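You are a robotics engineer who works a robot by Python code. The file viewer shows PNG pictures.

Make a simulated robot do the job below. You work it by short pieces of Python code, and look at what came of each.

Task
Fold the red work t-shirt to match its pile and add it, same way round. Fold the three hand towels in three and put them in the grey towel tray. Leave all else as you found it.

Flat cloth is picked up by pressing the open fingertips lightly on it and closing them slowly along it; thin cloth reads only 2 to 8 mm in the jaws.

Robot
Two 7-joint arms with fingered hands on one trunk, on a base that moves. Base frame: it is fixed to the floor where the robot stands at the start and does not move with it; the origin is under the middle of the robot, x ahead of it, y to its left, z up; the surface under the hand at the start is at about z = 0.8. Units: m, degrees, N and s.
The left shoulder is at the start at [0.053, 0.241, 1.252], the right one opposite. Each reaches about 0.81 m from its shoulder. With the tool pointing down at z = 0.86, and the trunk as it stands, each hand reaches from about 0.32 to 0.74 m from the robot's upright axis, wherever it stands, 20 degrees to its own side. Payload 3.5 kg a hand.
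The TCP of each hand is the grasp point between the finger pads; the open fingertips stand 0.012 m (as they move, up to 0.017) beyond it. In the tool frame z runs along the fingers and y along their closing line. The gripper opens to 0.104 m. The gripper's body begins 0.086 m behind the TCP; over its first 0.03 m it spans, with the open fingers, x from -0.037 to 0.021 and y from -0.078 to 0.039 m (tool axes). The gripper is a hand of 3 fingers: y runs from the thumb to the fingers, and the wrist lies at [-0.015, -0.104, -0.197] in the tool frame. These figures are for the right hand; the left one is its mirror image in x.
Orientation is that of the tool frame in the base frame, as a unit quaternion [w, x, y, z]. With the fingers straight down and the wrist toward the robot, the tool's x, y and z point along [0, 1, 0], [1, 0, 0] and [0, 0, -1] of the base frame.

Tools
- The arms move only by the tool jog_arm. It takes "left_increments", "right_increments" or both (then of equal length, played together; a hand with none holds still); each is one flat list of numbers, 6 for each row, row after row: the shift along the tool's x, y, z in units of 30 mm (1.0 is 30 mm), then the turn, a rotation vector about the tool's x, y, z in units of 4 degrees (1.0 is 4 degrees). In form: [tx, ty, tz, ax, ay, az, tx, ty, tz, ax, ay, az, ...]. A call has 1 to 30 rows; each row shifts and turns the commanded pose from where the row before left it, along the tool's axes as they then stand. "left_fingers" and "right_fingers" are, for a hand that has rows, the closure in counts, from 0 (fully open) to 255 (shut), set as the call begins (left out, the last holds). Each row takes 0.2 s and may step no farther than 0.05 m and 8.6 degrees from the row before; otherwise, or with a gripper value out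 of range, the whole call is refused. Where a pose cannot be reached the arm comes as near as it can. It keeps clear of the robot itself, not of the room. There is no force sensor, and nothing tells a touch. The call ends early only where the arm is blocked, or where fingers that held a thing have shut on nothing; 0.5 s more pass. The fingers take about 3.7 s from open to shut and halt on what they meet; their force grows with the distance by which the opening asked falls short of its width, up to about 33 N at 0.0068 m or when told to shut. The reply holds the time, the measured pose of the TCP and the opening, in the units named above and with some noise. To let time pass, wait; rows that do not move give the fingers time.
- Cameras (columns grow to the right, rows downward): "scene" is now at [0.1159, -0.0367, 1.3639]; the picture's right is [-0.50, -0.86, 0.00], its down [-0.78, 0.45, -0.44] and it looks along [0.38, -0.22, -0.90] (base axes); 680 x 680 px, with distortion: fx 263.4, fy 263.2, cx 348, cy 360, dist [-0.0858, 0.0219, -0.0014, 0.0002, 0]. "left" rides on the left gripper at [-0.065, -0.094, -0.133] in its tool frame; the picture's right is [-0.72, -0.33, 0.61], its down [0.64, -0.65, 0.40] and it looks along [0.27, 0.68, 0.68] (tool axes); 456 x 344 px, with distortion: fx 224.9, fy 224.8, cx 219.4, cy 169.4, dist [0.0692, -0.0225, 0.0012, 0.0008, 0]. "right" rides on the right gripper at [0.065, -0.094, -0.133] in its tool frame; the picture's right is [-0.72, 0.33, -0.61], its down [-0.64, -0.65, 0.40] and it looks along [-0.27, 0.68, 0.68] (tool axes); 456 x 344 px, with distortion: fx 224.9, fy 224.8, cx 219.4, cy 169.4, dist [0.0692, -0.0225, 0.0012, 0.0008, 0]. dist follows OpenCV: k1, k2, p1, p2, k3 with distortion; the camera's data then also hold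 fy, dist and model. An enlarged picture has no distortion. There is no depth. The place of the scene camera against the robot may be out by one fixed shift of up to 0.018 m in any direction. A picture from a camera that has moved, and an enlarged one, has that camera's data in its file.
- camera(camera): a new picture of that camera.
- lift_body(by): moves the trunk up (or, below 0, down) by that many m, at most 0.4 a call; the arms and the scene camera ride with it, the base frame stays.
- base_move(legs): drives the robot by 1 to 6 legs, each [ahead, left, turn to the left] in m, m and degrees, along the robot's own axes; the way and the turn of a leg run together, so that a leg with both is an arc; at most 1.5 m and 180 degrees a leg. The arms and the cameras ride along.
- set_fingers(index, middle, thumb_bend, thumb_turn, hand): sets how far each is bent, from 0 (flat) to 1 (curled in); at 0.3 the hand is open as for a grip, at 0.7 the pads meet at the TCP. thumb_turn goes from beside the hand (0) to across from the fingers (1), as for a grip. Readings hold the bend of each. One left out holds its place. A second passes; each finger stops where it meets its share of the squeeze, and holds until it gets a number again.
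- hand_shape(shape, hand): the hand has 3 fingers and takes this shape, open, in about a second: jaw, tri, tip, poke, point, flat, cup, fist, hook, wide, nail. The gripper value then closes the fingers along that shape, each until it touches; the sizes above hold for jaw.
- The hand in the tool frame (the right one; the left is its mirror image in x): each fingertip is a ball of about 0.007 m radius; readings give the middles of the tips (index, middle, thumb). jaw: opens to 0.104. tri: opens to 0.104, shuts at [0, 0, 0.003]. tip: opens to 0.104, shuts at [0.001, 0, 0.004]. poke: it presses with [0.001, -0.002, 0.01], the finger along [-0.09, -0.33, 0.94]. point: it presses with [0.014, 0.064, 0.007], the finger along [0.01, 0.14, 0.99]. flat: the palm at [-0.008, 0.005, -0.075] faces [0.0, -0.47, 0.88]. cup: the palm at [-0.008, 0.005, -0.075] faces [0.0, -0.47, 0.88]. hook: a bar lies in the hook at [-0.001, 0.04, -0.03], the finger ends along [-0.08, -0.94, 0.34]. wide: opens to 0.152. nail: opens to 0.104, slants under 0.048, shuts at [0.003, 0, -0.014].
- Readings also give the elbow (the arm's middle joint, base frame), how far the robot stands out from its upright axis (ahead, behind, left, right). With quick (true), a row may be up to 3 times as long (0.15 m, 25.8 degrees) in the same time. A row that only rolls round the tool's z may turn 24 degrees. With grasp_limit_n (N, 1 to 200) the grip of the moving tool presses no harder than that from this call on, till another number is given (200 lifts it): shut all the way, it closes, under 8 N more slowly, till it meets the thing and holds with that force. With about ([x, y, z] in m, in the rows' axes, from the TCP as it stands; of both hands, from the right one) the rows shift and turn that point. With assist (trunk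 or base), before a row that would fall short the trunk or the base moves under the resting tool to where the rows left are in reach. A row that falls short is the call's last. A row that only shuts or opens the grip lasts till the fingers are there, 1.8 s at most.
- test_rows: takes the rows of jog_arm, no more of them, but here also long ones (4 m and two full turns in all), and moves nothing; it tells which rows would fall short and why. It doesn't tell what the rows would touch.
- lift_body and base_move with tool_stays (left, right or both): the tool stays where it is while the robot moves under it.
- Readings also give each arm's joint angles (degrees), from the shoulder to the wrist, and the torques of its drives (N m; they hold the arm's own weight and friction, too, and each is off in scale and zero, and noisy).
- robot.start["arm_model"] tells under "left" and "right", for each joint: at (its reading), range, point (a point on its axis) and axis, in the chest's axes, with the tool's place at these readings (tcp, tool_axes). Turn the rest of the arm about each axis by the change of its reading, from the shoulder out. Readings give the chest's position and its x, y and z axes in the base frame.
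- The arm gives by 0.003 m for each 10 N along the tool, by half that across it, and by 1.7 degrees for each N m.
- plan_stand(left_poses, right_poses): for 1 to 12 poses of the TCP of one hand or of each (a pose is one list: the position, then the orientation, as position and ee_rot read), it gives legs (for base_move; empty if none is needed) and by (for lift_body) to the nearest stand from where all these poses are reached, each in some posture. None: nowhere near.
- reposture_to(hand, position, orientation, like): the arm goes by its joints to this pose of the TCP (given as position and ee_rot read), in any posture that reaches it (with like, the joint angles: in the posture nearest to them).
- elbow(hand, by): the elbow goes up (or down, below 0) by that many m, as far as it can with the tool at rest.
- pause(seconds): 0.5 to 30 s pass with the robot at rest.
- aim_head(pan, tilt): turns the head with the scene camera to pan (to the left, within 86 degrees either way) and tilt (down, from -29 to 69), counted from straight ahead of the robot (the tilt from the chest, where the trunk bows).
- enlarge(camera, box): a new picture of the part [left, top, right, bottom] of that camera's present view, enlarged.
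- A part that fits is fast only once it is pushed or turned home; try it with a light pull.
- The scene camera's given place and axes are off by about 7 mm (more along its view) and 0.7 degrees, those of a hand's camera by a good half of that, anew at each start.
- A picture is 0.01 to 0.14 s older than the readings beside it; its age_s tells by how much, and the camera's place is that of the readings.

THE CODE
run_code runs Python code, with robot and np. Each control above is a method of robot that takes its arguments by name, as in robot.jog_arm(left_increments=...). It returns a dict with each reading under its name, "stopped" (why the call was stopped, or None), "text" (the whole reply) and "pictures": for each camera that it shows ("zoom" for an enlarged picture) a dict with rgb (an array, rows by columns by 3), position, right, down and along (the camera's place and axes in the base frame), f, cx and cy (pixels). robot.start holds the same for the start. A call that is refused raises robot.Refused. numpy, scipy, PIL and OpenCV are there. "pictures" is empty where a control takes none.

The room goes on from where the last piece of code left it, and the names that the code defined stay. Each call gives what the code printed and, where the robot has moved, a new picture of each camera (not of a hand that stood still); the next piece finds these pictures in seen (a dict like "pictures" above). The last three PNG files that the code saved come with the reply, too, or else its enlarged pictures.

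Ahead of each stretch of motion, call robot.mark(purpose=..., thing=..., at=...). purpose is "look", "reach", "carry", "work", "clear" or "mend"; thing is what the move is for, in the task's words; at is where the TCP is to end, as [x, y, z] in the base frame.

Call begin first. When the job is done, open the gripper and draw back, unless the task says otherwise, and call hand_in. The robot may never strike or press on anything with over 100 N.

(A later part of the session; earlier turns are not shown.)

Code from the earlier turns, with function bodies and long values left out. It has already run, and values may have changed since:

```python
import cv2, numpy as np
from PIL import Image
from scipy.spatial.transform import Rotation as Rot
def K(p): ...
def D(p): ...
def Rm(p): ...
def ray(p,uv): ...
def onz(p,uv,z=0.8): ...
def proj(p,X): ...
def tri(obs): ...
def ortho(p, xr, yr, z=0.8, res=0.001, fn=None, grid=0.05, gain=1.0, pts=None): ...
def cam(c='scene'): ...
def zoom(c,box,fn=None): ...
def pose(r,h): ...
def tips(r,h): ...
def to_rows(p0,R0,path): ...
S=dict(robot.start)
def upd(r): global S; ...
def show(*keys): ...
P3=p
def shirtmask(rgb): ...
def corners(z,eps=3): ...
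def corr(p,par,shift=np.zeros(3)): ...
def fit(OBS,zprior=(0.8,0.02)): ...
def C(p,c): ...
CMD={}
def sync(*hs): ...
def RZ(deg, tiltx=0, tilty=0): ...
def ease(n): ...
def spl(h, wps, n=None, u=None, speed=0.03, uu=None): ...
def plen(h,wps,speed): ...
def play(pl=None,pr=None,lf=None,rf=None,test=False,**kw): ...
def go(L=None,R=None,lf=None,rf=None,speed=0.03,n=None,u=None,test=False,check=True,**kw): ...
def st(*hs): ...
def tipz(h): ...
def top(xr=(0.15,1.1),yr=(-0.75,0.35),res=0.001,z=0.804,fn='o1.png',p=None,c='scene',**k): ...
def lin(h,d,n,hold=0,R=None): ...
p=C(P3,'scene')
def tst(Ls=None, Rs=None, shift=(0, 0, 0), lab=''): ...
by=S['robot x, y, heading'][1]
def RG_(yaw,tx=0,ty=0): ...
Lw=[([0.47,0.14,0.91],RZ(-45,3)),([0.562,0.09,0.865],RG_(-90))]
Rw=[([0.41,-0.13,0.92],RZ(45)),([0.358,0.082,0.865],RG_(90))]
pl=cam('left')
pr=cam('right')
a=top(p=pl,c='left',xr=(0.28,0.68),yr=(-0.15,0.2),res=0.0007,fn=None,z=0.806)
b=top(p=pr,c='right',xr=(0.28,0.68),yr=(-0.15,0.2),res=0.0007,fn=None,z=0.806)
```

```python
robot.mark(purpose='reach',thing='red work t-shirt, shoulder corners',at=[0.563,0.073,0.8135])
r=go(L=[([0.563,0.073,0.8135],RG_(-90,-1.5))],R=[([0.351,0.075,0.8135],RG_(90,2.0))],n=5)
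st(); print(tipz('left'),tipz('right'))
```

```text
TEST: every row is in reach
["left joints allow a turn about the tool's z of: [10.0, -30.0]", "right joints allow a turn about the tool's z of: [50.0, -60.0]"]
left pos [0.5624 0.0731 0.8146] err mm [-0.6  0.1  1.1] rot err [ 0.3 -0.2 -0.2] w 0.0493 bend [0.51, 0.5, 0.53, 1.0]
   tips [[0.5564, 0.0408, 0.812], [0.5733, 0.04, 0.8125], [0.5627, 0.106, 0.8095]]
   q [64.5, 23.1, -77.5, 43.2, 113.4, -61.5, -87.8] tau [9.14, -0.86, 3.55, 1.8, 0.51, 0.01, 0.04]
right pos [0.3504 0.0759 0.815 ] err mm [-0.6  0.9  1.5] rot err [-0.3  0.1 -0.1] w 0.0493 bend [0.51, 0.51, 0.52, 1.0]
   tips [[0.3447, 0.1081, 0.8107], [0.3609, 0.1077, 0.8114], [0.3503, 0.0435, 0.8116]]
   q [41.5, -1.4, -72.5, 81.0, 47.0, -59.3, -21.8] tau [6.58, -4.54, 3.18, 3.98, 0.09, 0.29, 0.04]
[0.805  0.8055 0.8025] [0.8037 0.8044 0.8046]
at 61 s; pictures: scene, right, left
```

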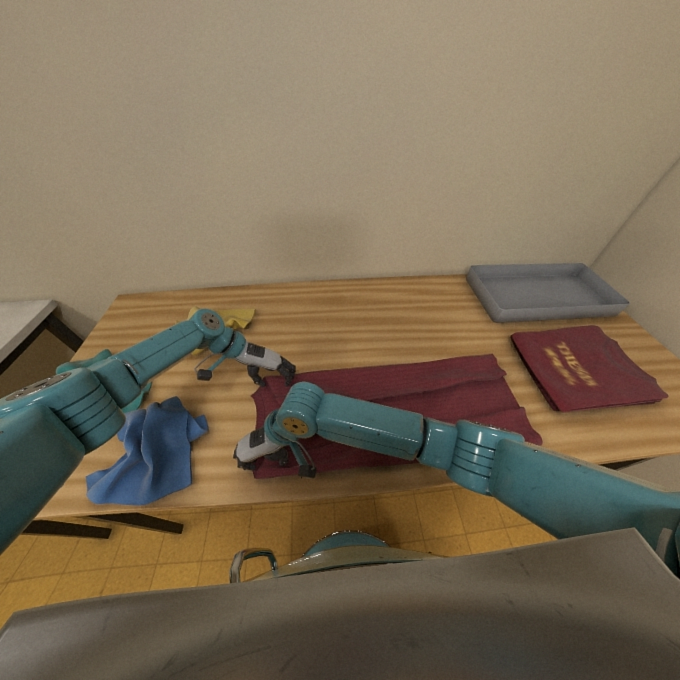

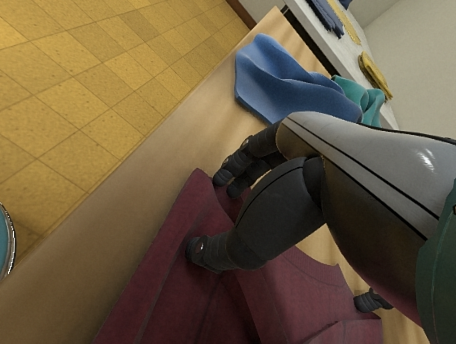

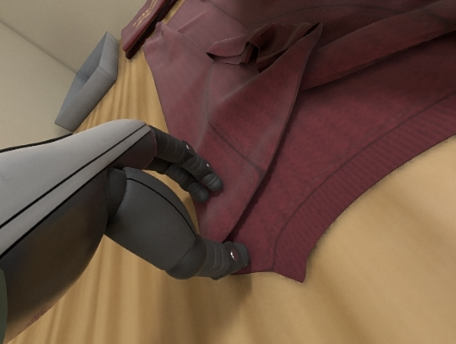

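```python
robot.mark(purpose='work',thing='red work t-shirt, pinch shoulder corners',at=[0.563,0.055,0.813])
r=play(lin('left',[0,-0.018,-0.0008],9,1),lin('right',[0,-0.018,-0.0008],9,1),lf=255,rf=255)
st()
Image.fromarray(np.hstack([cam('left')['rgb'],cam('right')['rgb']])).save('z2.png')
robot.mark(purpose='work',thing='red work t-shirt, fold collar end over to the hem',at=[0.563,0.02,0.88])
r=go(L=[([0.563,0.049,0.84],RG_(-90)),([0.563,0.02,0.885],RG_(-85))],R=[([0.351,0.051,0.84],RG_(90)),([0.351,0.022,0.885],RG_(85))],n=6,u=[0,0.35,1])
st()
```

```text
["left joints allow a turn about the tool's z of: [10.0, -30.0]", "right joints allow a turn about the tool's z of: [60.0, -70.0]"]
left pos [0.5628 0.0528 0.8162] err mm [-0.2 -2.2  3.5] rot err [-0.2  0.  -0.1] w 0.0 bend [0.69, 0.7, 0.69, 1.0]
   tips [[0.5567, 0.0492, 0.8122], [0.5732, 0.0487, 0.8108], [0.5629, 0.0691, 0.8117]]
   q [64.5, 21.4, -77.3, 43.5, 112.6, -60.5, -86.2] tau [8.55, 1.19, 2.06, 0.61, -0.1, 0.19, -0.03]
right pos [0.3503 0.0576 0.8162] err mm [-0.7  0.6  3.5] rot err [-0.3 -0.  -0.1] w 0.0 bend [0.7, 0.71, 0.68, 1.0]
   tips [[0.3439, 0.0603, 0.8115], [0.3597, 0.0599, 0.8117], [0.3506, 0.0436, 0.8126]]
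   q [41.1, 1.9, -72.1, 84.8, 47.5, -60.0, -21.7] tau [5.39, -2.18, 1.9, 3.31, 0.16, -0.03, 0.01]
TEST: every row is in reach
["left joints allow a turn about the tool's z of: [30.0, -30.0]", "right joints allow a turn about the tool's z of: [70.0, -110.0]"]
left pos [0.5625 0.0202 0.8847] err mm [-0.5  0.2 -0.3] rot err [-0.2  0.   0.2] w 0.0 bend [0.7, 0.71, 0.69, 1.0]
   tips [[0.5567, 0.0162, 0.8806], [0.5734, 0.0191, 0.8811], [0.5606, 0.0315, 0.8807]]
   q [71.8, 27.1, -82.6, 63.5, 107.5, -55.2, -63.0] tau [10.43, -0.88, 5.22, 1.45, 0.68, 0.23, 0.03]
right pos [0.3501 0.022  0.8856] err mm [-0.9  0.   0.6] rot err [-0.3  0.1  0.2] w 0.0 bend [0.7, 0.71, 0.67, 1.0]
   tips [[0.3429, 0.023, 0.8814], [0.361, 0.0216, 0.8823], [0.3497, 0.0092, 0.883]]
   q [42.0, 9.9, -67.2, 103.9, 46.1, -68.7, -10.4] tau [6.97, -3.1, 4.08, 4.11, 0.3, 0.49, 0.04]
at 65 s; pictures: scene, right, left, z2.png
```

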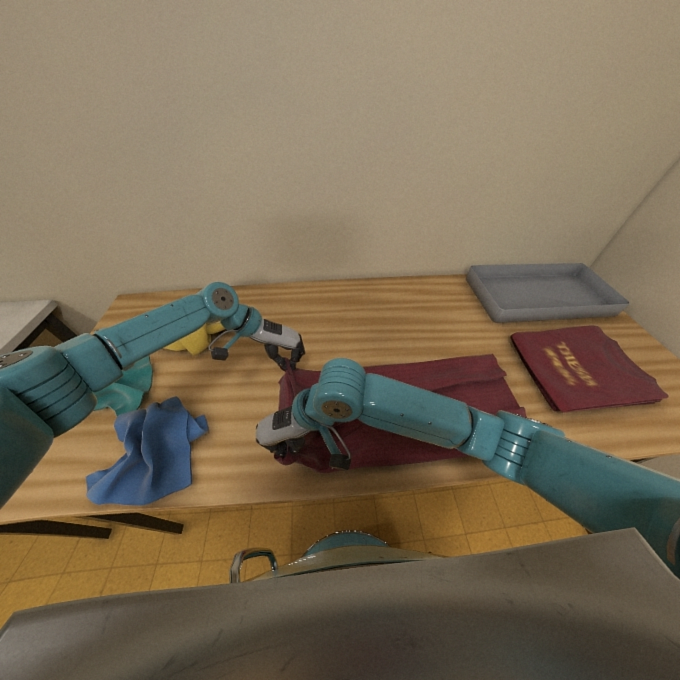

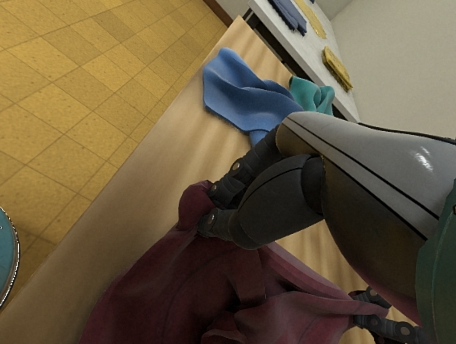

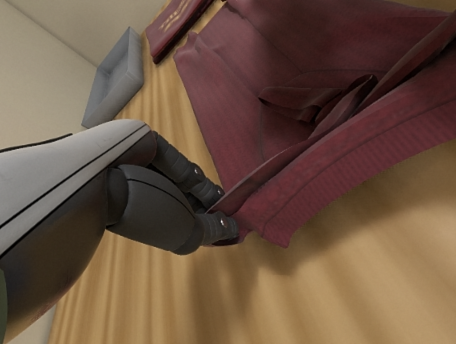

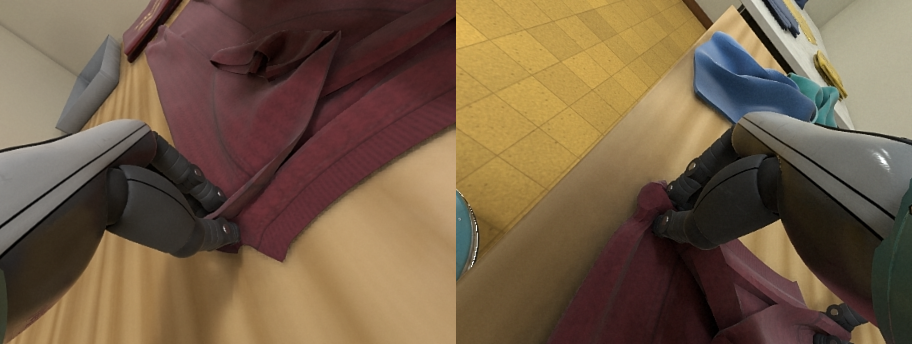

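```python
robot.mark(purpose='work',thing='red work t-shirt, fold collar end over to the hem',at=[0.565,-0.41,0.99])
r=go(L=[([0.566,-0.055,0.99],RG_(-78))],R=[([0.350,-0.053,0.99],RG_(78))],n=7)
Image.fromarray(np.hstack([cam('left')['rgb'],cam('right')['rgb']])).save('z2.png')
r=upd(robot.base_move(legs=[[0,-0.355,0]])); sync(); show()
za=zoom('scene',[130,270,510,560],'z1.png')
top(p=za,xr=(0.25,0.75),yr=(-1.0,0.1))
```

```text
TEST: every row is in reach
["left joints allow a turn about the tool's z of: [40.0, -170.0]", "right joints allow a turn about the tool's z of: [30.0, -200.0]"]
time_s 70.5
left_position [0.5666, -0.4077, 0.9903]
left_ee_rot [0.012, 0.994, 0.105, 0.0]
left_grip_width 0.0
right_position [0.3504, -0.4065, 0.9904]
right_ee_rot [0.002, 0.102, 0.995, 0.015]
right_grip_width 0.0
robot x, y, heading [0.0216, -0.4358, 0.6]
at 71 s; pictures: scene, right, left, z2.png, z1.png, o1.png
```

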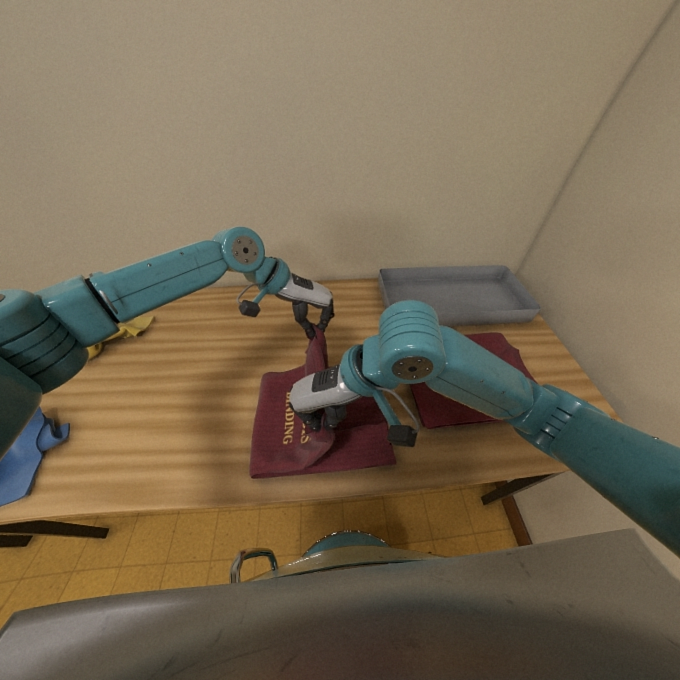

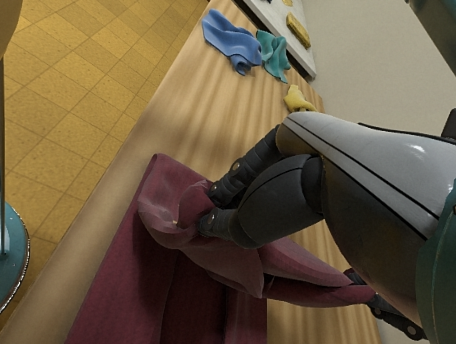

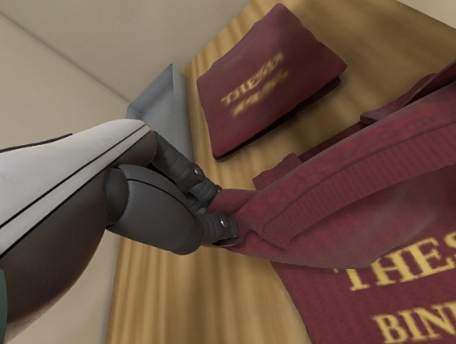

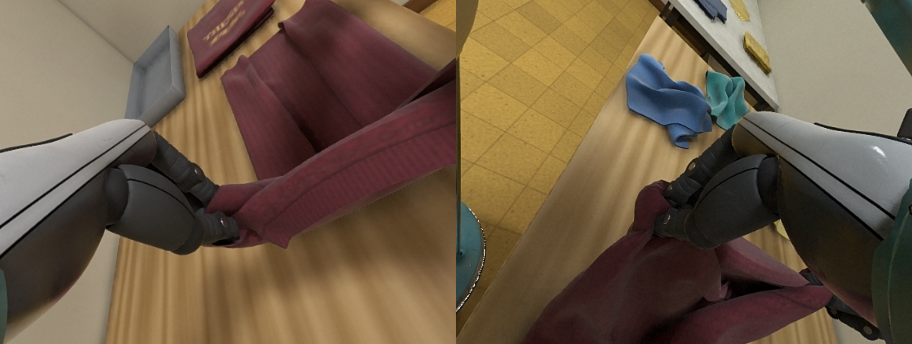

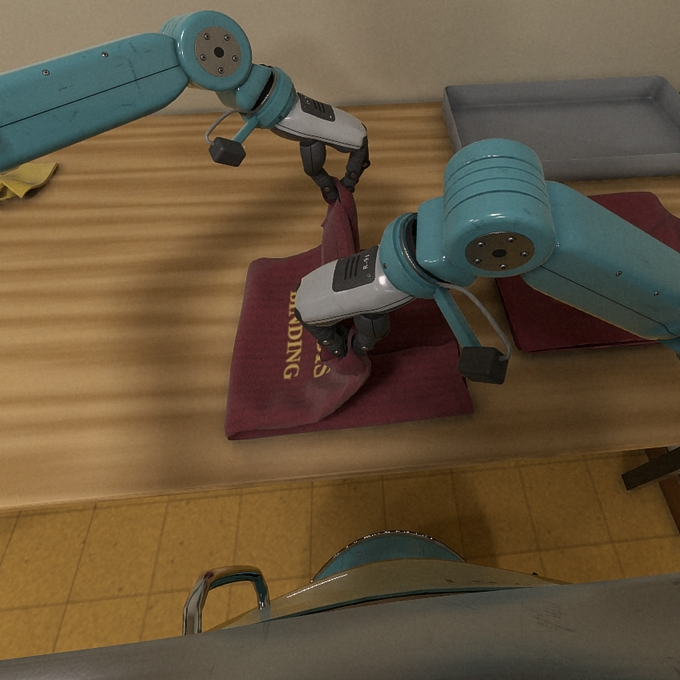

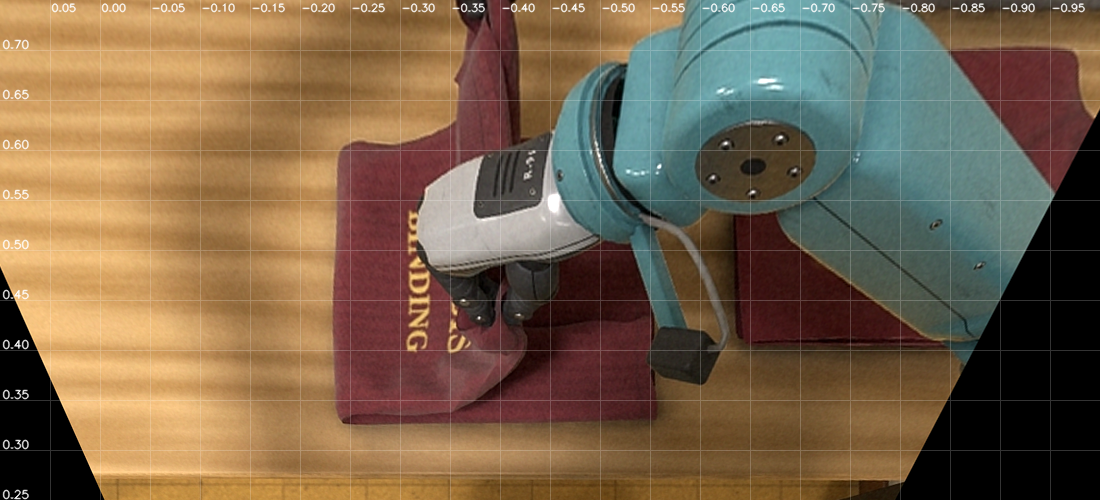

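```python
robot.mark(purpose='work',thing='red work t-shirt, lay collar end on the hem',at=[0.567,-0.525,0.835])
Lw=[([0.567,-0.475,0.925],RG_(-72)),([0.567,-0.522,0.838],RG_(-68))]
Rw=[([0.351,-0.474,0.925],RG_(80)),([0.352,-0.521,0.838],RG_(82))]
go(L=Lw+[([0.567,-0.60,0.84],RG_(-58)),([0.567,-0.60,0.90],RG_(-55))],n=20,test=True)
r=go(L=Lw,R=Rw,n=10)
st()
za=zoom('scene',[220,300,460,500],'z1.png')
top(p=za,xr=(0.25,0.75),yr=(-1.0,0.1),z=0.815)
```

```text
TEST: every row is in reach
TEST: every row is in reach
["left joints allow a turn about the tool's z of: [0.0, 0.0]", "right joints allow a turn about the tool's z of: [120.0, -220.0]"]
left pos [ 0.5664 -0.5215  0.8379] err mm [-0.6  0.5 -0.1] rot err [ 0.2  0.3 -0.1] w 0.0 bend [0.7, 0.71, 0.69, 1.0]
   tips [[0.5621, -0.527, 0.8337], [0.5772, -0.5193, 0.8343], [0.5612, -0.5113, 0.8339]]
   q [70.4, -1.6, -92.2, 45.5, 91.0, -36.3, -29.3] tau [10.52, -2.69, 3.63, 1.65, 0.23, 0.51, 0.15]
right pos [ 0.3517 -0.5205  0.8378] err mm [-0.3  0.5 -0.2] rot err [-0.1 -0.1  0.3] w 0.0 bend [0.7, 0.72, 0.68, 1.0]
   tips [[0.3445, -0.5191, 0.8336], [0.3633, -0.5207, 0.8343], [0.3507, -0.5333, 0.8352]]
   q [28.9, 42.2, -56.6, 116.8, 58.8, -57.2, -27.1] tau [4.63, 2.81, 3.8, 3.79, 0.18, 0.13, 0.06]
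at 73 s; pictures: scene, right, left, z1.png, o1.png
```

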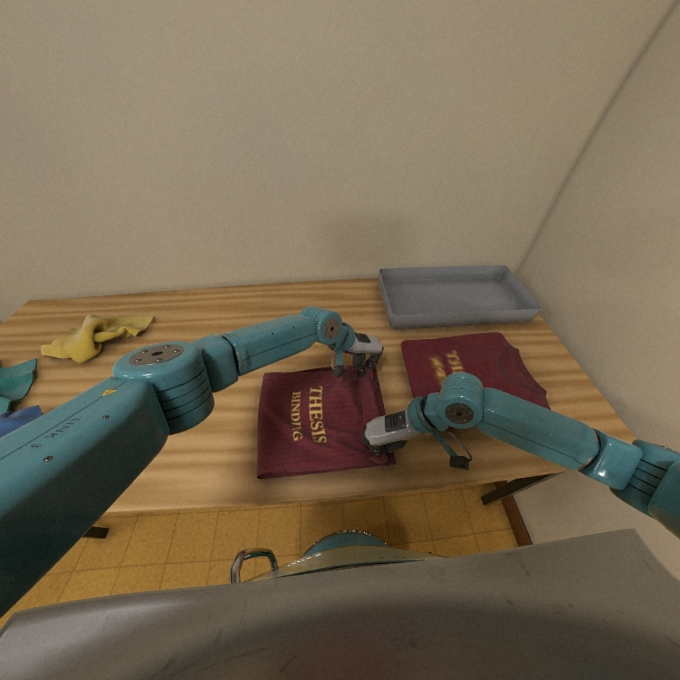

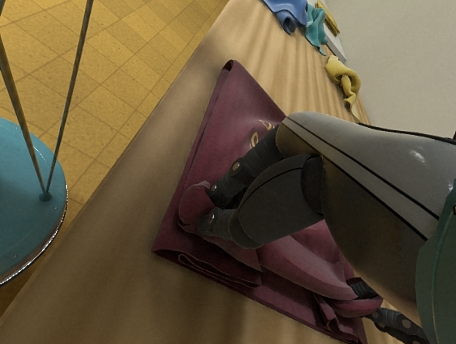

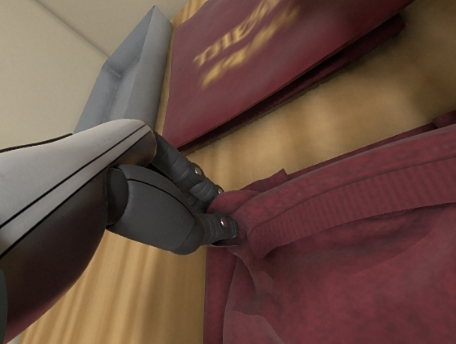

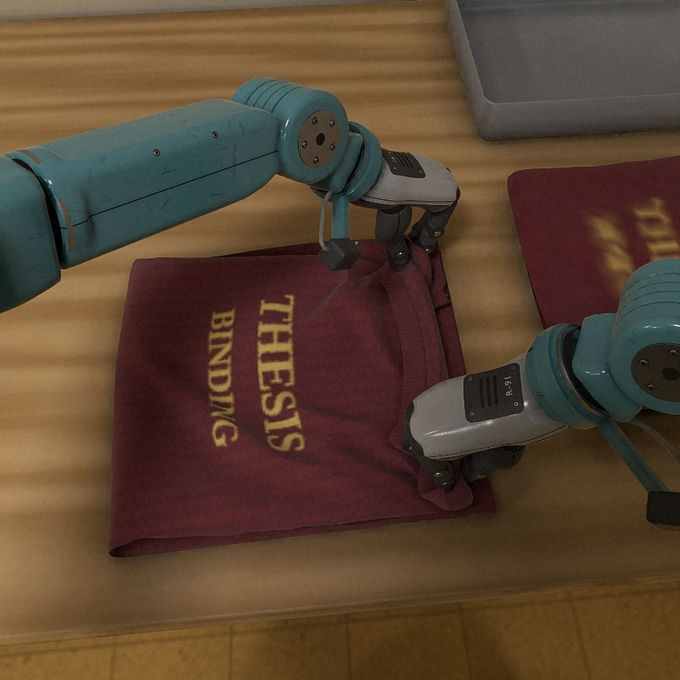

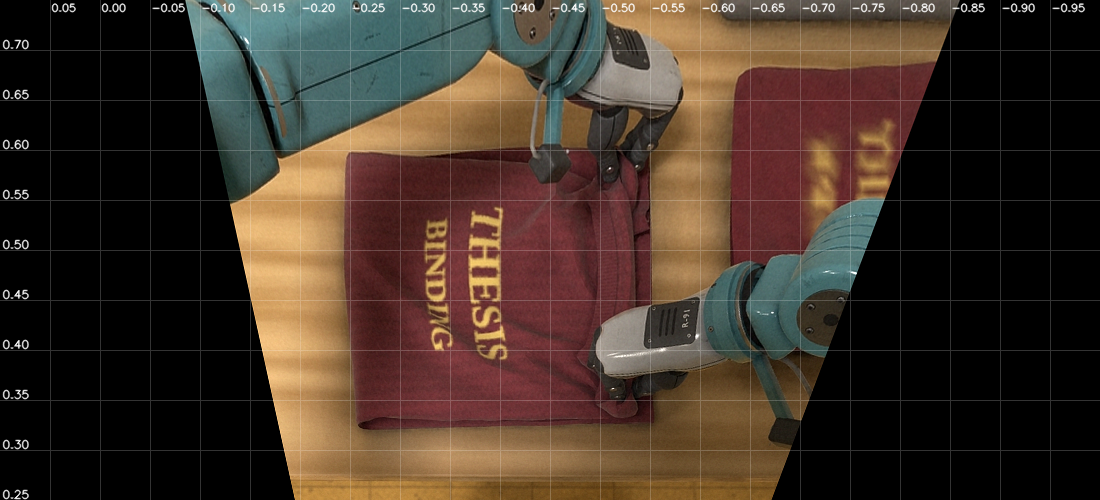

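```python
robot.mark(purpose='clear',thing='red work t-shirt, let go of collar end',at=[0.567,-0.58,0.90])
r=go(L=[([0.567,-0.538,0.838],RG_(-66))],R=[([0.352,-0.537,0.838],RG_(82))],n=6,lf=165,rf=165)
r=go(L=[([0.567,-0.578,0.843],RG_(-60)),([0.567,-0.585,0.87],RG_(-58)),([0.567,-0.55,0.92],RG_(-62))],R=[([0.352,-0.578,0.843],RG_(82)),([0.352,-0.585,0.87],RG_(82)),([0.352,-0.55,0.92],RG_(82))],n=9)
za=zoom('scene',[220,300,460,500],'z1.png')
top(p=za,xr=(0.25,0.75),yr=(-1.0,0.1),z=0.815)
```

```text
TEST: every row is in reach
["left joints allow a turn about the tool's z of: [0.0, 0.0]", "right joints allow a turn about the tool's z of: [120.0, -220.0]"]
TEST: every row is in reach
["left joints allow a turn about the tool's z of: [30.0, -90.0]", "right joints allow a turn about the tool's z of: [110.0, -110.0]"]
at 78 s; pictures: scene, right, left, z1.png, o1.png
```

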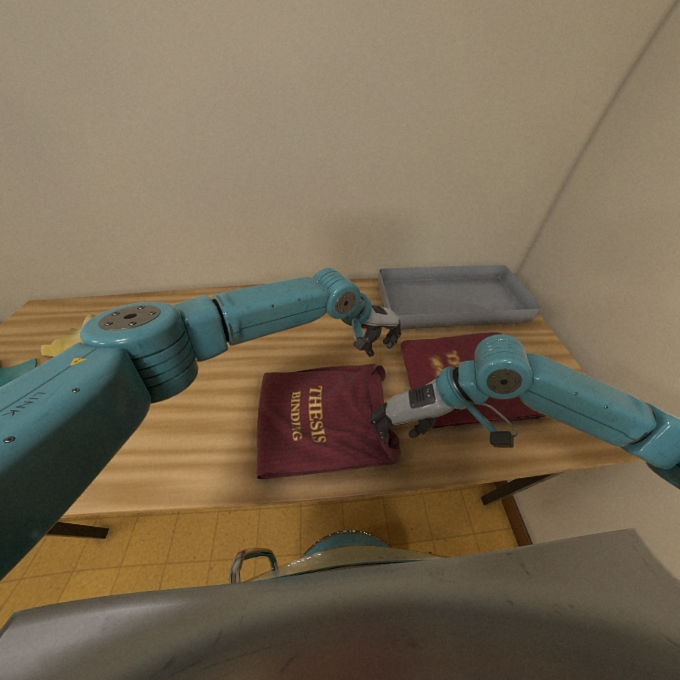

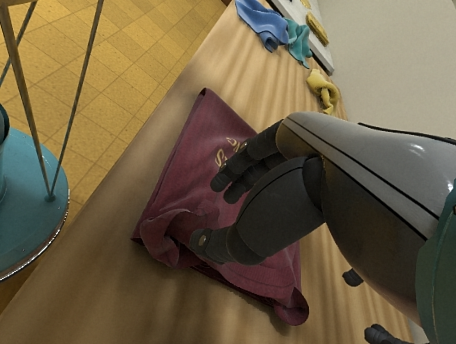

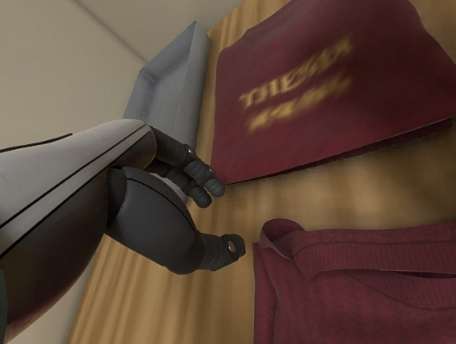

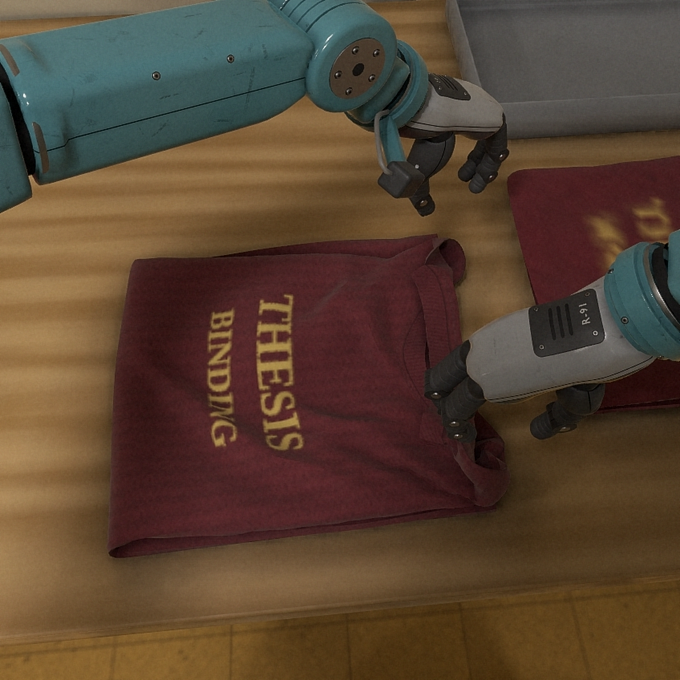

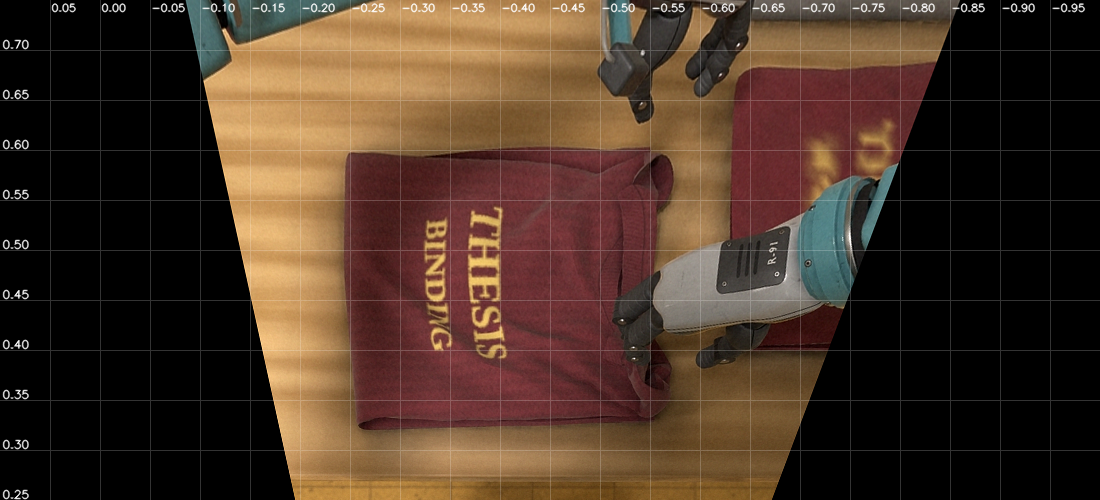

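```python
AM=robot.start['arm_model']
def chestT(bx,by,hd,lift):
    bow=max(0,5.3-50*lift); cx=max(0,0.035-0.29*lift)
    Rz=Rot.from_euler('z',hd,degrees=True)
    return np.array([bx,by,0])+Rz.apply([cx,0,1.254+lift]),Rz*Rot.from_euler('y',bow,degrees=True)
def chestNow(): return np.array(S['chest position']),Rot.from_matrix(np.array(S['chest axes']).T)
def tstb(Ls,Rs,stand,lab='',quiet=False):
    c1,R1=chestT(*stand); c0,R0=chestNow(); T=R0*R1.inv(); args={}
    f=lambda W:[(c0+T.apply(np.array(a)-c1),T*b) for a,b in W]
    if Ls is not None: args['left_increments']=to_rows(*CMD['left'],f(Ls))
    if Rs is not None: args['right_increments']=to_rows(*CMD['right'],f(Rs))
    r=robot.test_rows(**args); t=' | '.join(l for l in r['text'].split('\n') if 'fingertips at' not in l)
    if not quiet: print(lab,t.replace('; with assist the robot looks for a place from which the rows are in reach','').replace(' (1 is at the shoulder)',''))
    return 'fall short' not in t
def FK(h,q,ch=None):
    m=AM[h]; c,Rc=ch or chestNow(); Rr=Rot.identity(); t=np.zeros(3); pts=[]
    for i in range(7):
        pt=np.array(m['point'][i]); ax=np.array(m['axis'][i]); pts.append(Rr.apply(pt)+t)
        Ri=Rot.from_rotvec(ax*np.radians(q[i]-m['at'][i])); t=t+Rr.apply(pt-Ri.apply(pt)); Rr=Rr*Ri
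    pts.append(Rr.apply(m['tcp'])+t)
    return c+Rc.apply(np.array(pts)),Rc*Rr*Rot.from_matrix(np.array(m['tool_axes']).T)
print(FK('right',S['right_joint angles'])[0],S['right_position'])
def RW(yaw,lx=0,ly=0):
    # tool down with yaw, then leaned about base axes: lx about base x (+: fingers toward +y), ly about base y (-: fingers toward +x)
    return Rot.from_euler('y',ly,degrees=True)*Rot.from_euler('x',lx,degrees=True)*RG_(yaw)
for stand in [(0.02,-0.70,-30,0.15),(0.02,-0.70,-30,0.1),(0.02,-0.68,-30,0.1),(0.02,-0.72,-30,0.1),(0.02,-0.68,-35,0.1)]:
  for lean in (-20,-35):
    Ls=[([0.655,-0.85,1.21],RW(-70,0,lean)),([0.655,-1.0,1.21],RW(-70,0,lean)),([0.655,-0.85,1.04],RW(-70,0,lean*0.6))]
    Rs=[([0.43,-0.85,1.21],RW(65,-10,lean)),([0.43,-1.0,1.21],RW(65,-20,lean)),([0.43,-0.85,1.04],RW(65,-15,lean*0.6))]
    tstb(Ls,Rs,stand,f'{stand} {lean}')
  for lift in (0,0.1):
    s2=stand[:3]+(lift,)
    tstb([([0.655,-0.85,1.04],RW(-70,0,-15)),([0.655,-0.655,0.85],RW(-75)),([0.655,-0.61,0.86],RW(-75))],[([0.43,-0.85,1.04],RW(65,-15,-15)),([0.43,-0.655,0.85],RW(70)),([0.43,-0.61,0.86],RW(70))],s2,f'   end {lift}')
```

```text
[[ 0.0788 -0.61    1.2539]
 [ 0.0791 -0.677   1.2539]
 [ 0.1084 -0.7464  1.2038]
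 [ 0.2008 -0.8941  1.081 ]
 [ 0.264  -0.8251  1.0808]
 [ 0.3514 -0.6606  1.1147]
 [ 0.3561 -0.6266  1.0717]
 [ 0.3519 -0.5498  0.9204]] [0.3518, -0.55, 0.9202]
(0.02, -0.7, -30, 0.15) -20 every row is in reach
(0.02, -0.7, -30, 0.15) -35 every row is in reach
   end 0 right hand would fall short: row 3 (row 3: joint 2 at its end; short by 0.008 m and 0.0 degrees; no clear posture reaches the last pose from here; it does with the base 0.1 m ahead and 0.0 to the left; it does with the tool turned by [15.0, 3.0, 0.0] degrees about the base axes)
   end 0.1 right hand would fall short: row 2, 3 (row 2: the arm would meet the robot's body; short by 0.048 m and 4.0 degrees; no clear posture reaches the last pose from here; it does with the base 0.071 m ahead and 0.071 to the left)
(0.02, -0.7, -30, 0.1) -20 every row is in reach
(0.02, -0.7, -30, 0.1) -35 every row is in reach
   end 0 right hand would fall short: row 3 (row 3: joint 2 at its end; short by 0.008 m and 0.0 degrees; no clear posture reaches the last pose from here; it does with the base 0.1 m ahead and 0.0 to the left; it does with the tool turned by [15.0, 3.0, 0.0] degrees about the base axes)
   end 0.1 right hand would fall short: row 2, 3 (row 2: the arm would meet the robot's body; short by 0.048 m and 4.0 degrees; no clear posture reaches the last pose from here; it does with the base 0.071 m ahead and 0.071 to the left)
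(0.02, -0.68, -30, 0.1) -20 every row is in reach
(0.02, -0.68, -30, 0.1) -35 every row is in reach
   end 0 every row is in reach
   end 0.1 right hand would fall short: row 2, 3 (row 2: the arm would meet the robot's body; short by 0.037 m and 3.0 degrees; the last pose is in reach with the trunk moved by -0.1 m)
(0.02, -0.72, -30, 0.1) -20 every row is in reach
(0.02, -0.72, -30, 0.1) -35 every row is in reach
   end 0 right hand would fall short: row 3 (row 3: joint 2 at its end; short by 0.029 m and 0.0 degrees; no clear posture reaches the last pose from here; it does with the base 0.071 m ahead and 0.071 to the left; it does with the tool turned by [15.0, 3.0, 0.0] degrees about the base axes)
   end 0.1 right hand would fall short: row 2, 3 (row 2: the arm would meet the robot's body; short by 0.061 m and 5.0 degrees; no clear posture reaches the last pose from here; it does with the base 0.071 m ahead and 0.071 to the left)
(0.02, -0.68, -35, 0.1) -20 every row is in reach
(0.02, -0.68, -35, 0.1) -35 every row is in reach
   end 0 right hand would fall short: row 3 (row 3: joint 2 at its end; short by 0.028 m and 0.0 degrees; no clear posture reaches the last pose from here; it does with the base 0.071 m ahead and 0.071 to the left; it does with the tool turned by [14.0, 4.0, 0.0] degrees about the base axes)
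   end 0.1 right hand would fall short: row 2, 3 (row 2: the arm would meet the robot's body; short by 0.064 m and 6.0 degrees; no clear posture reaches the last pose from here; it does with the base 0.071 m ahead and 0.071 to the left and the trunk moved by -0.15)
at 78 s; pictures: scene
```

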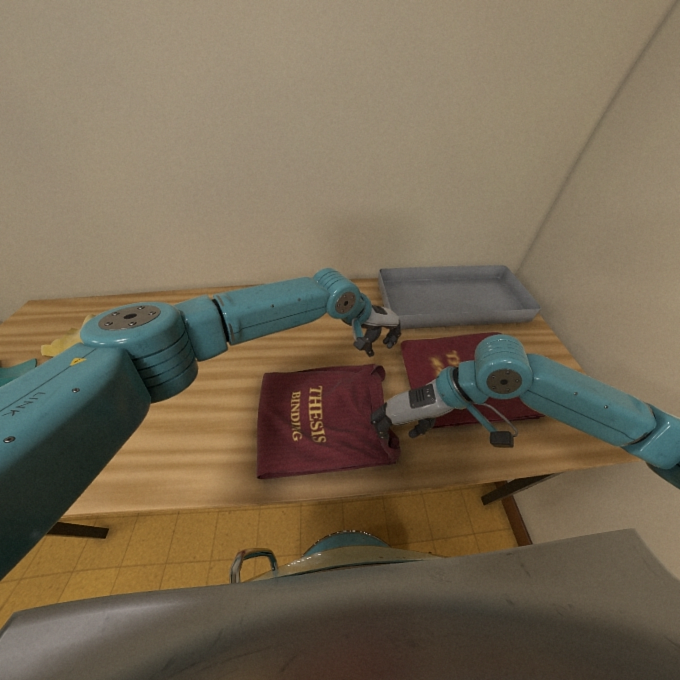

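```python
for stand in [(0.02,-0.67,-30,0),(0.02,-0.65,-30,0),(0.02,-0.65,-35,0)]:
  for lean in (-20,-35,-45):
    Ls=[([0.655,-0.8,1.21],RW(-70,0,lean)),([0.655,-1.0,1.21],RW(-70,0,lean)),([0.655,-0.85,1.04],RW(-70,0,lean*0.6)),([0.655,-0.655,0.85],RW(-75)),([0.655,-0.61,0.86],RW(-75))]
    Rs=[([0.43,-0.8,1.21],RW(65,-10,lean)),([0.43,-1.0,1.21],RW(65,-20,lean)),([0.43,-0.85,1.04],RW(65,-15,lean*0.6)),([0.43,-0.655,0.85],RW(70)),([0.43,-0.61,0.86],RW(70))]
    tstb(Ls,Rs,stand,f'{stand} {lean}')
```

```text
(0.02, -0.67, -30, 0) -20 every row is in reach
(0.02, -0.67, -30, 0) -35 every row is in reach
(0.02, -0.67, -30, 0) -45 every row is in reach
(0.02, -0.65, -30, 0) -20 every row is in reach
(0.02, -0.65, -30, 0) -35 every row is in reach
(0.02, -0.65, -30, 0) -45 every row is in reach
(0.02, -0.65, -35, 0) -20 every row is in reach
(0.02, -0.65, -35, 0) -35 every row is in reach
(0.02, -0.65, -35, 0) -45 every row is in reach
at 78 s; pictures: scene
```

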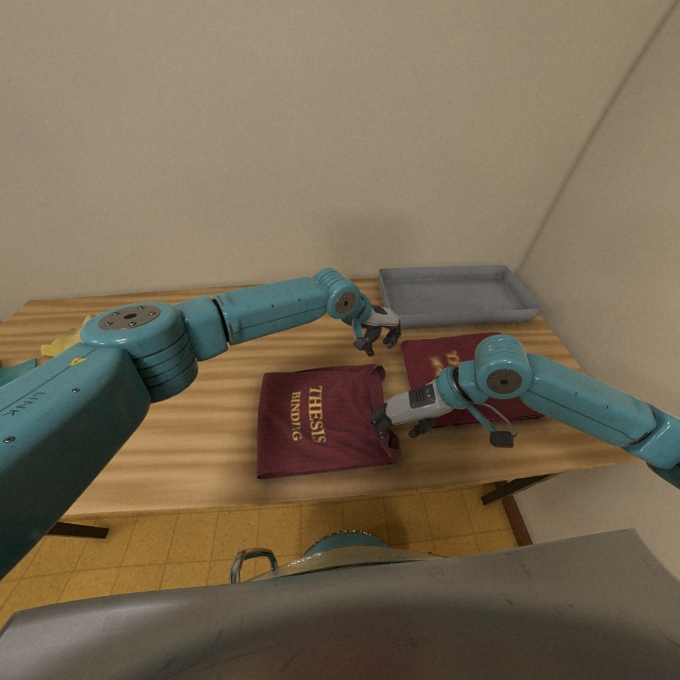

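```python
robot.mark(purpose='reach',thing='folded red work t-shirt, ends of its crease',at=[0.571,-0.268,0.85])
r=go(L=[([0.57,-0.36,0.92],RG_(-80)),([0.571,-0.268,0.855],RG_(-85,-6))],R=[([0.35,-0.37,0.92],RG_(85)),([0.349,-0.279,0.855],RG_(88,7))],lf=130,rf=130,n=11)
st()
pl=cam('left'); pr=cam('right')
a=top(p=pl,c='left',xr=(0.28,0.68),yr=(-0.45,-0.15),res=0.0007,fn=None,z=0.81); b=top(p=pr,c='right',xr=(0.28,0.68),yr=(-0.45,-0.15),res=0.0007,fn=None,z=0.81)
za=zoom('scene',[220,300,460,500],'z1.png');c=top(p=za,xr=(0.28,0.68),yr=(-0.45,-0.15),res=0.0007,fn=None,z=0.81)
Image.fromarray(np.hstack([a,b,c])).save('o2.png')
```

```text
TEST: every row is in reach
["left joints allow a turn about the tool's z of: [20.0, -30.0]", "right joints allow a turn about the tool's z of: [60.0, -60.0]"]
left pos [ 0.5714 -0.2673  0.8544] err mm [ 0.4  0.7 -0.6] rot err [-0.4 -0.   0.1] w 0.0497 bend [0.51, 0.5, 0.53, 1.0]
   tips [[0.5677, -0.2998, 0.8546], [0.5849, -0.299, 0.8546], [0.5692, -0.2351, 0.846]]
   q [64.0, 29.4, -71.6, 51.1, 114.0, -61.9, -83.3] tau [10.09, -0.11, 4.42, 1.84, 0.83, 0.0, 0.07]
right pos [ 0.3494 -0.2787  0.8544] err mm [ 0.4  0.3 -0.6] rot err [ 0.3  0.  -0.1] w 0.0499 bend [0.51, 0.51, 0.5, 1.0]
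   tips [[0.3442, -0.2465, 0.847], [0.3616, -0.2477, 0.8467], [0.3488, -0.3124, 0.8545]]
   q [48.4, -2.9, -75.8, 85.8, 46.6, -67.8, -9.8] tau [7.47, -3.83, 4.37, 4.2, 0.18, 0.5, 0.06]
at 80 s; pictures: scene, right, left, z1.png, o2.png
```

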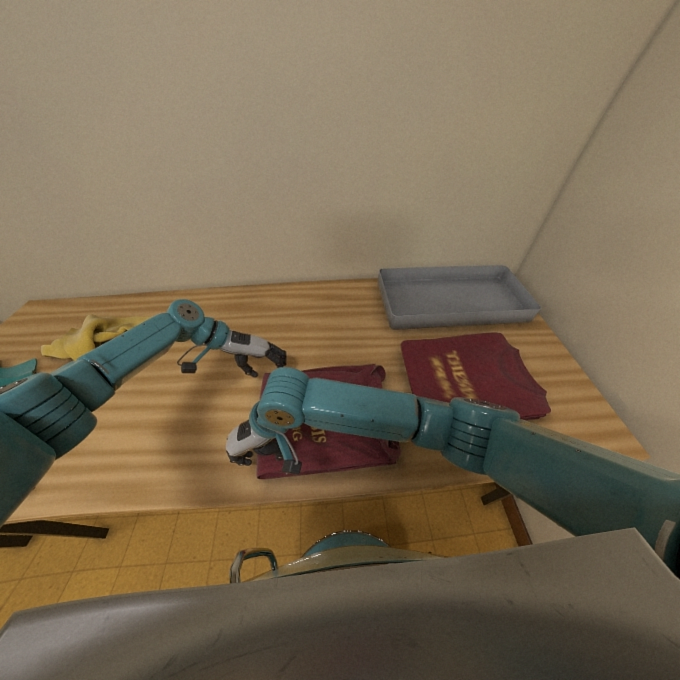

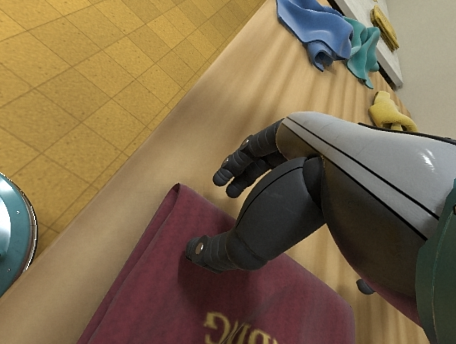

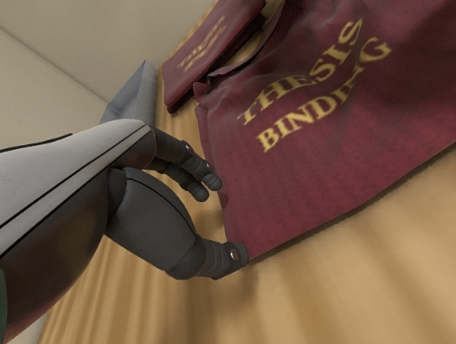

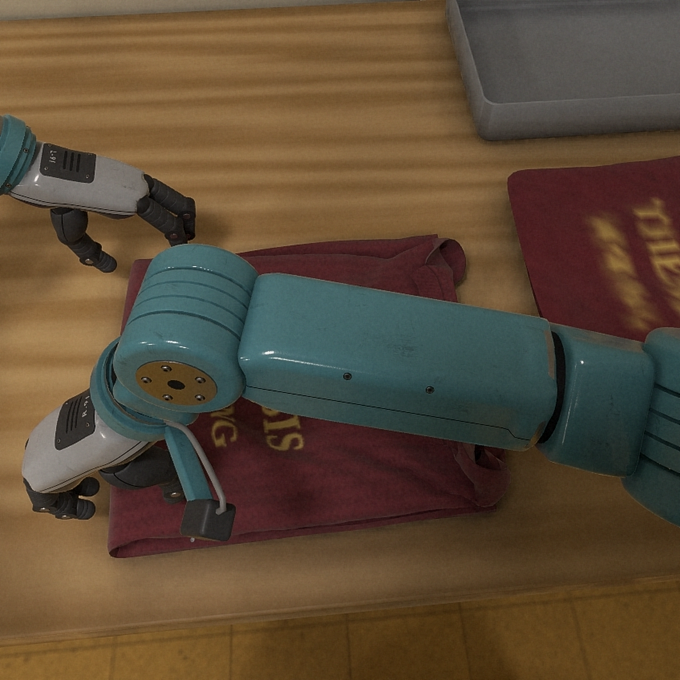

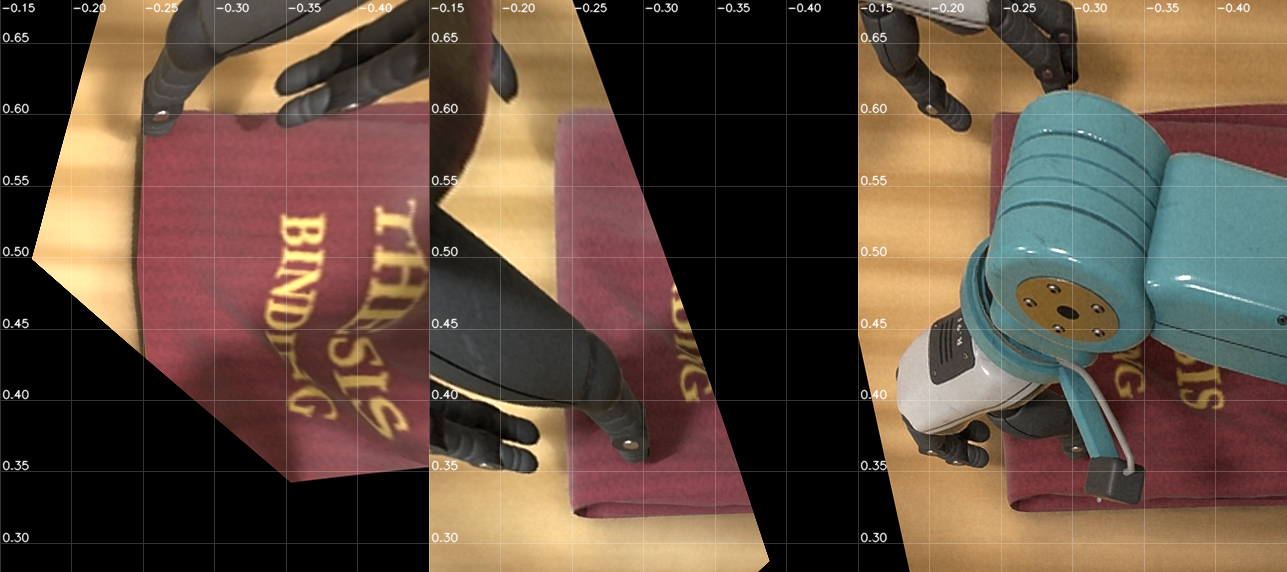

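```python
r=go(L=[([0.572,-0.269,0.8135],RG_(-85,-6))],R=[([0.349,-0.273,0.8135],RG_(88,7))],n=5)
st(); print(tipz('left'),tipz('right'))
Image.fromarray(np.hstack([cam('left')['rgb'],cam('right')['rgb']])).save('z1.png')
```

```text
TEST: every row is in reach
["left joints allow a turn about the tool's z of: [10.0, -30.0]", "right joints allow a turn about the tool's z of: [60.0, -50.0]"]
left pos [ 0.5724 -0.2692  0.8164] err mm [ 0.4 -0.2  2.9] rot err [-0.2  0.   0.1] w 0.05 bend [0.51, 0.5, 0.52, 1.0]
   tips [[0.5687, -0.3017, 0.8165], [0.5859, -0.3009, 0.8165], [0.5702, -0.237, 0.8081]]
   q [61.9, 23.7, -70.7, 39.7, 115.0, -62.2, -91.0] tau [8.13, 0.76, 2.2, 1.75, 0.14, 0.27, 0.04]
right pos [ 0.349  -0.2728  0.8154] err mm [0.  0.2 1.9] rot err [ 0.2 -0.1 -0. ] w 0.0509 bend [0.51, 0.51, 0.5, 1.0]
   tips [[0.3438, -0.2406, 0.8081], [0.3612, -0.2418, 0.8077], [0.3478, -0.3078, 0.8157]]
   q [52.5, -3.5, -85.7, 78.6, 50.8, -56.7, -7.7] tau [6.92, -3.52, 3.2, 3.13, 0.08, 0.23, 0.01]
[0.8095 0.8095 0.8011] [0.8011 0.8007 0.8087]
at 82 s; pictures: scene, right, left, z1.png
```

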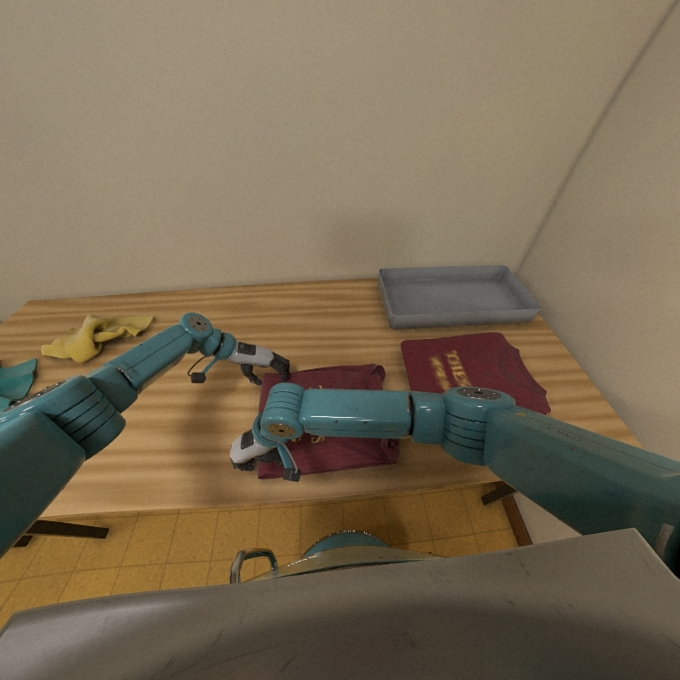

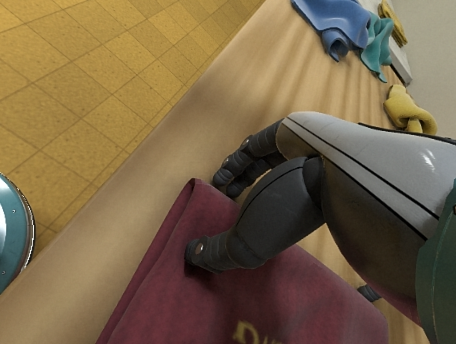

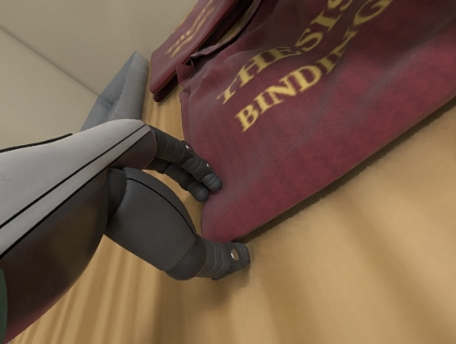

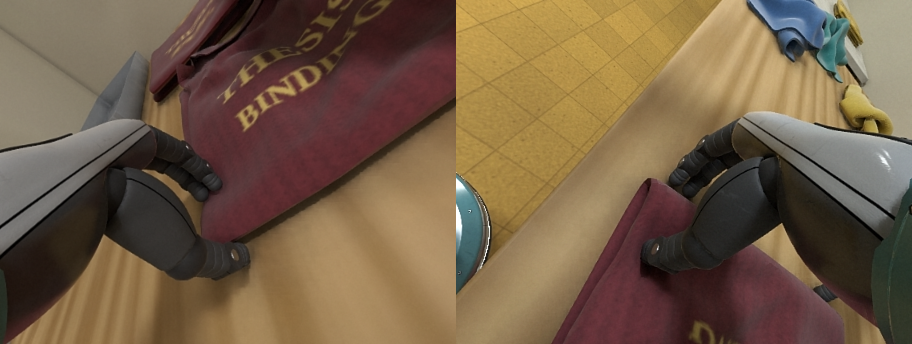

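```python
robot.mark(purpose='work',thing='folded red work t-shirt, pinch the crease',at=[0.572,-0.277,0.815])
r=play(lin('left',[0,-0.009,0.002],9,1),lin('right',[0,-0.009,0.001],9,1),lf=255,rf=255)
st()
Image.fromarray(np.hstack([cam('left')['rgb'],cam('right')['rgb']])).save('z1.png')
robot.mark(purpose='carry',thing='folded red work t-shirt',at=[0.573,-0.30,0.89])
r=go(L=[([0.573,-0.281,0.845],RG_(-85,-4)),([0.574,-0.298,0.89],RG_(-82))],R=[([0.349,-0.285,0.845],RG_(88,5)),([0.348,-0.302,0.89],RG_(82))],n=6,u=[0,0.4,1])
st()
```

```text
["left joints allow a turn about the tool's z of: [10.0, -30.0]", "right joints allow a turn about the tool's z of: [60.0, -50.0]"]
left pos [ 0.5724 -0.2787  0.818 ] err mm [ 0.4 -0.7  2.5] rot err [-0.4 -0.   0.1] w 0.0059 bend [0.67, 0.7, 0.68, 1.0]
   tips [[0.5674, -0.2917, 0.8173], [0.5833, -0.2841, 0.8139], [0.5705, -0.268, 0.8141]]
   q [61.8, 23.4, -70.8, 41.1, 114.4, -61.4, -89.7] tau [8.85, 0.87, 2.66, 1.41, 0.15, 0.13, 0.02]
right pos [ 0.3487 -0.2817  0.8161] err mm [-0.3  0.3  1.6] rot err [ 0.2 -0.1 -0. ] w 0.011 bend [0.71, 0.71, 0.58, 1.0]
   tips [[0.3428, -0.2806, 0.8119], [0.3597, -0.2801, 0.8127], [0.3487, -0.3081, 0.816]]
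   q [52.4, -1.7, -85.6, 80.9, 50.7, -57.1, -7.3] tau [5.93, -2.57, 3.52, 2.72, 0.07, 0.29, -0.09]
TEST: every row is in reach
["left joints allow a turn about the tool's z of: [30.0, -30.0]", "right joints allow a turn about the tool's z of: [80.0, -100.0]"]
left pos [ 0.5738 -0.2978  0.8902] err mm [-0.2  0.2  0.2] rot err [-0.1  0.2  0.1] w 0.0018 bend [0.7, 0.71, 0.69, 1.0]
   tips [[0.5711, -0.3082, 0.8882], [0.5864, -0.2995, 0.8861], [0.5704, -0.2903, 0.8876]]
   q [70.8, 30.4, -79.0, 63.0, 106.5, -57.1, -63.6] tau [10.07, 0.43, 5.25, 1.59, 0.67, 0.26, 0.06]
right pos [ 0.3482 -0.3024  0.8895] err mm [ 0.2 -0.4 -0.5] rot err [ 0.2 -0.1 -0.1] w 0.0 bend [0.71, 0.71, 0.62, 1.0]
   tips [[0.342, -0.3028, 0.8862], [0.3592, -0.3037, 0.8847], [0.3461, -0.32, 0.8871]]
   q [53.1, 7.6, -79.7, 101.0, 46.3, -61.7, 4.4] tau [7.82, -3.5, 5.09, 3.72, 0.23, 0.53, 0.04]
at 87 s; pictures: scene, right, left, z1.png
```

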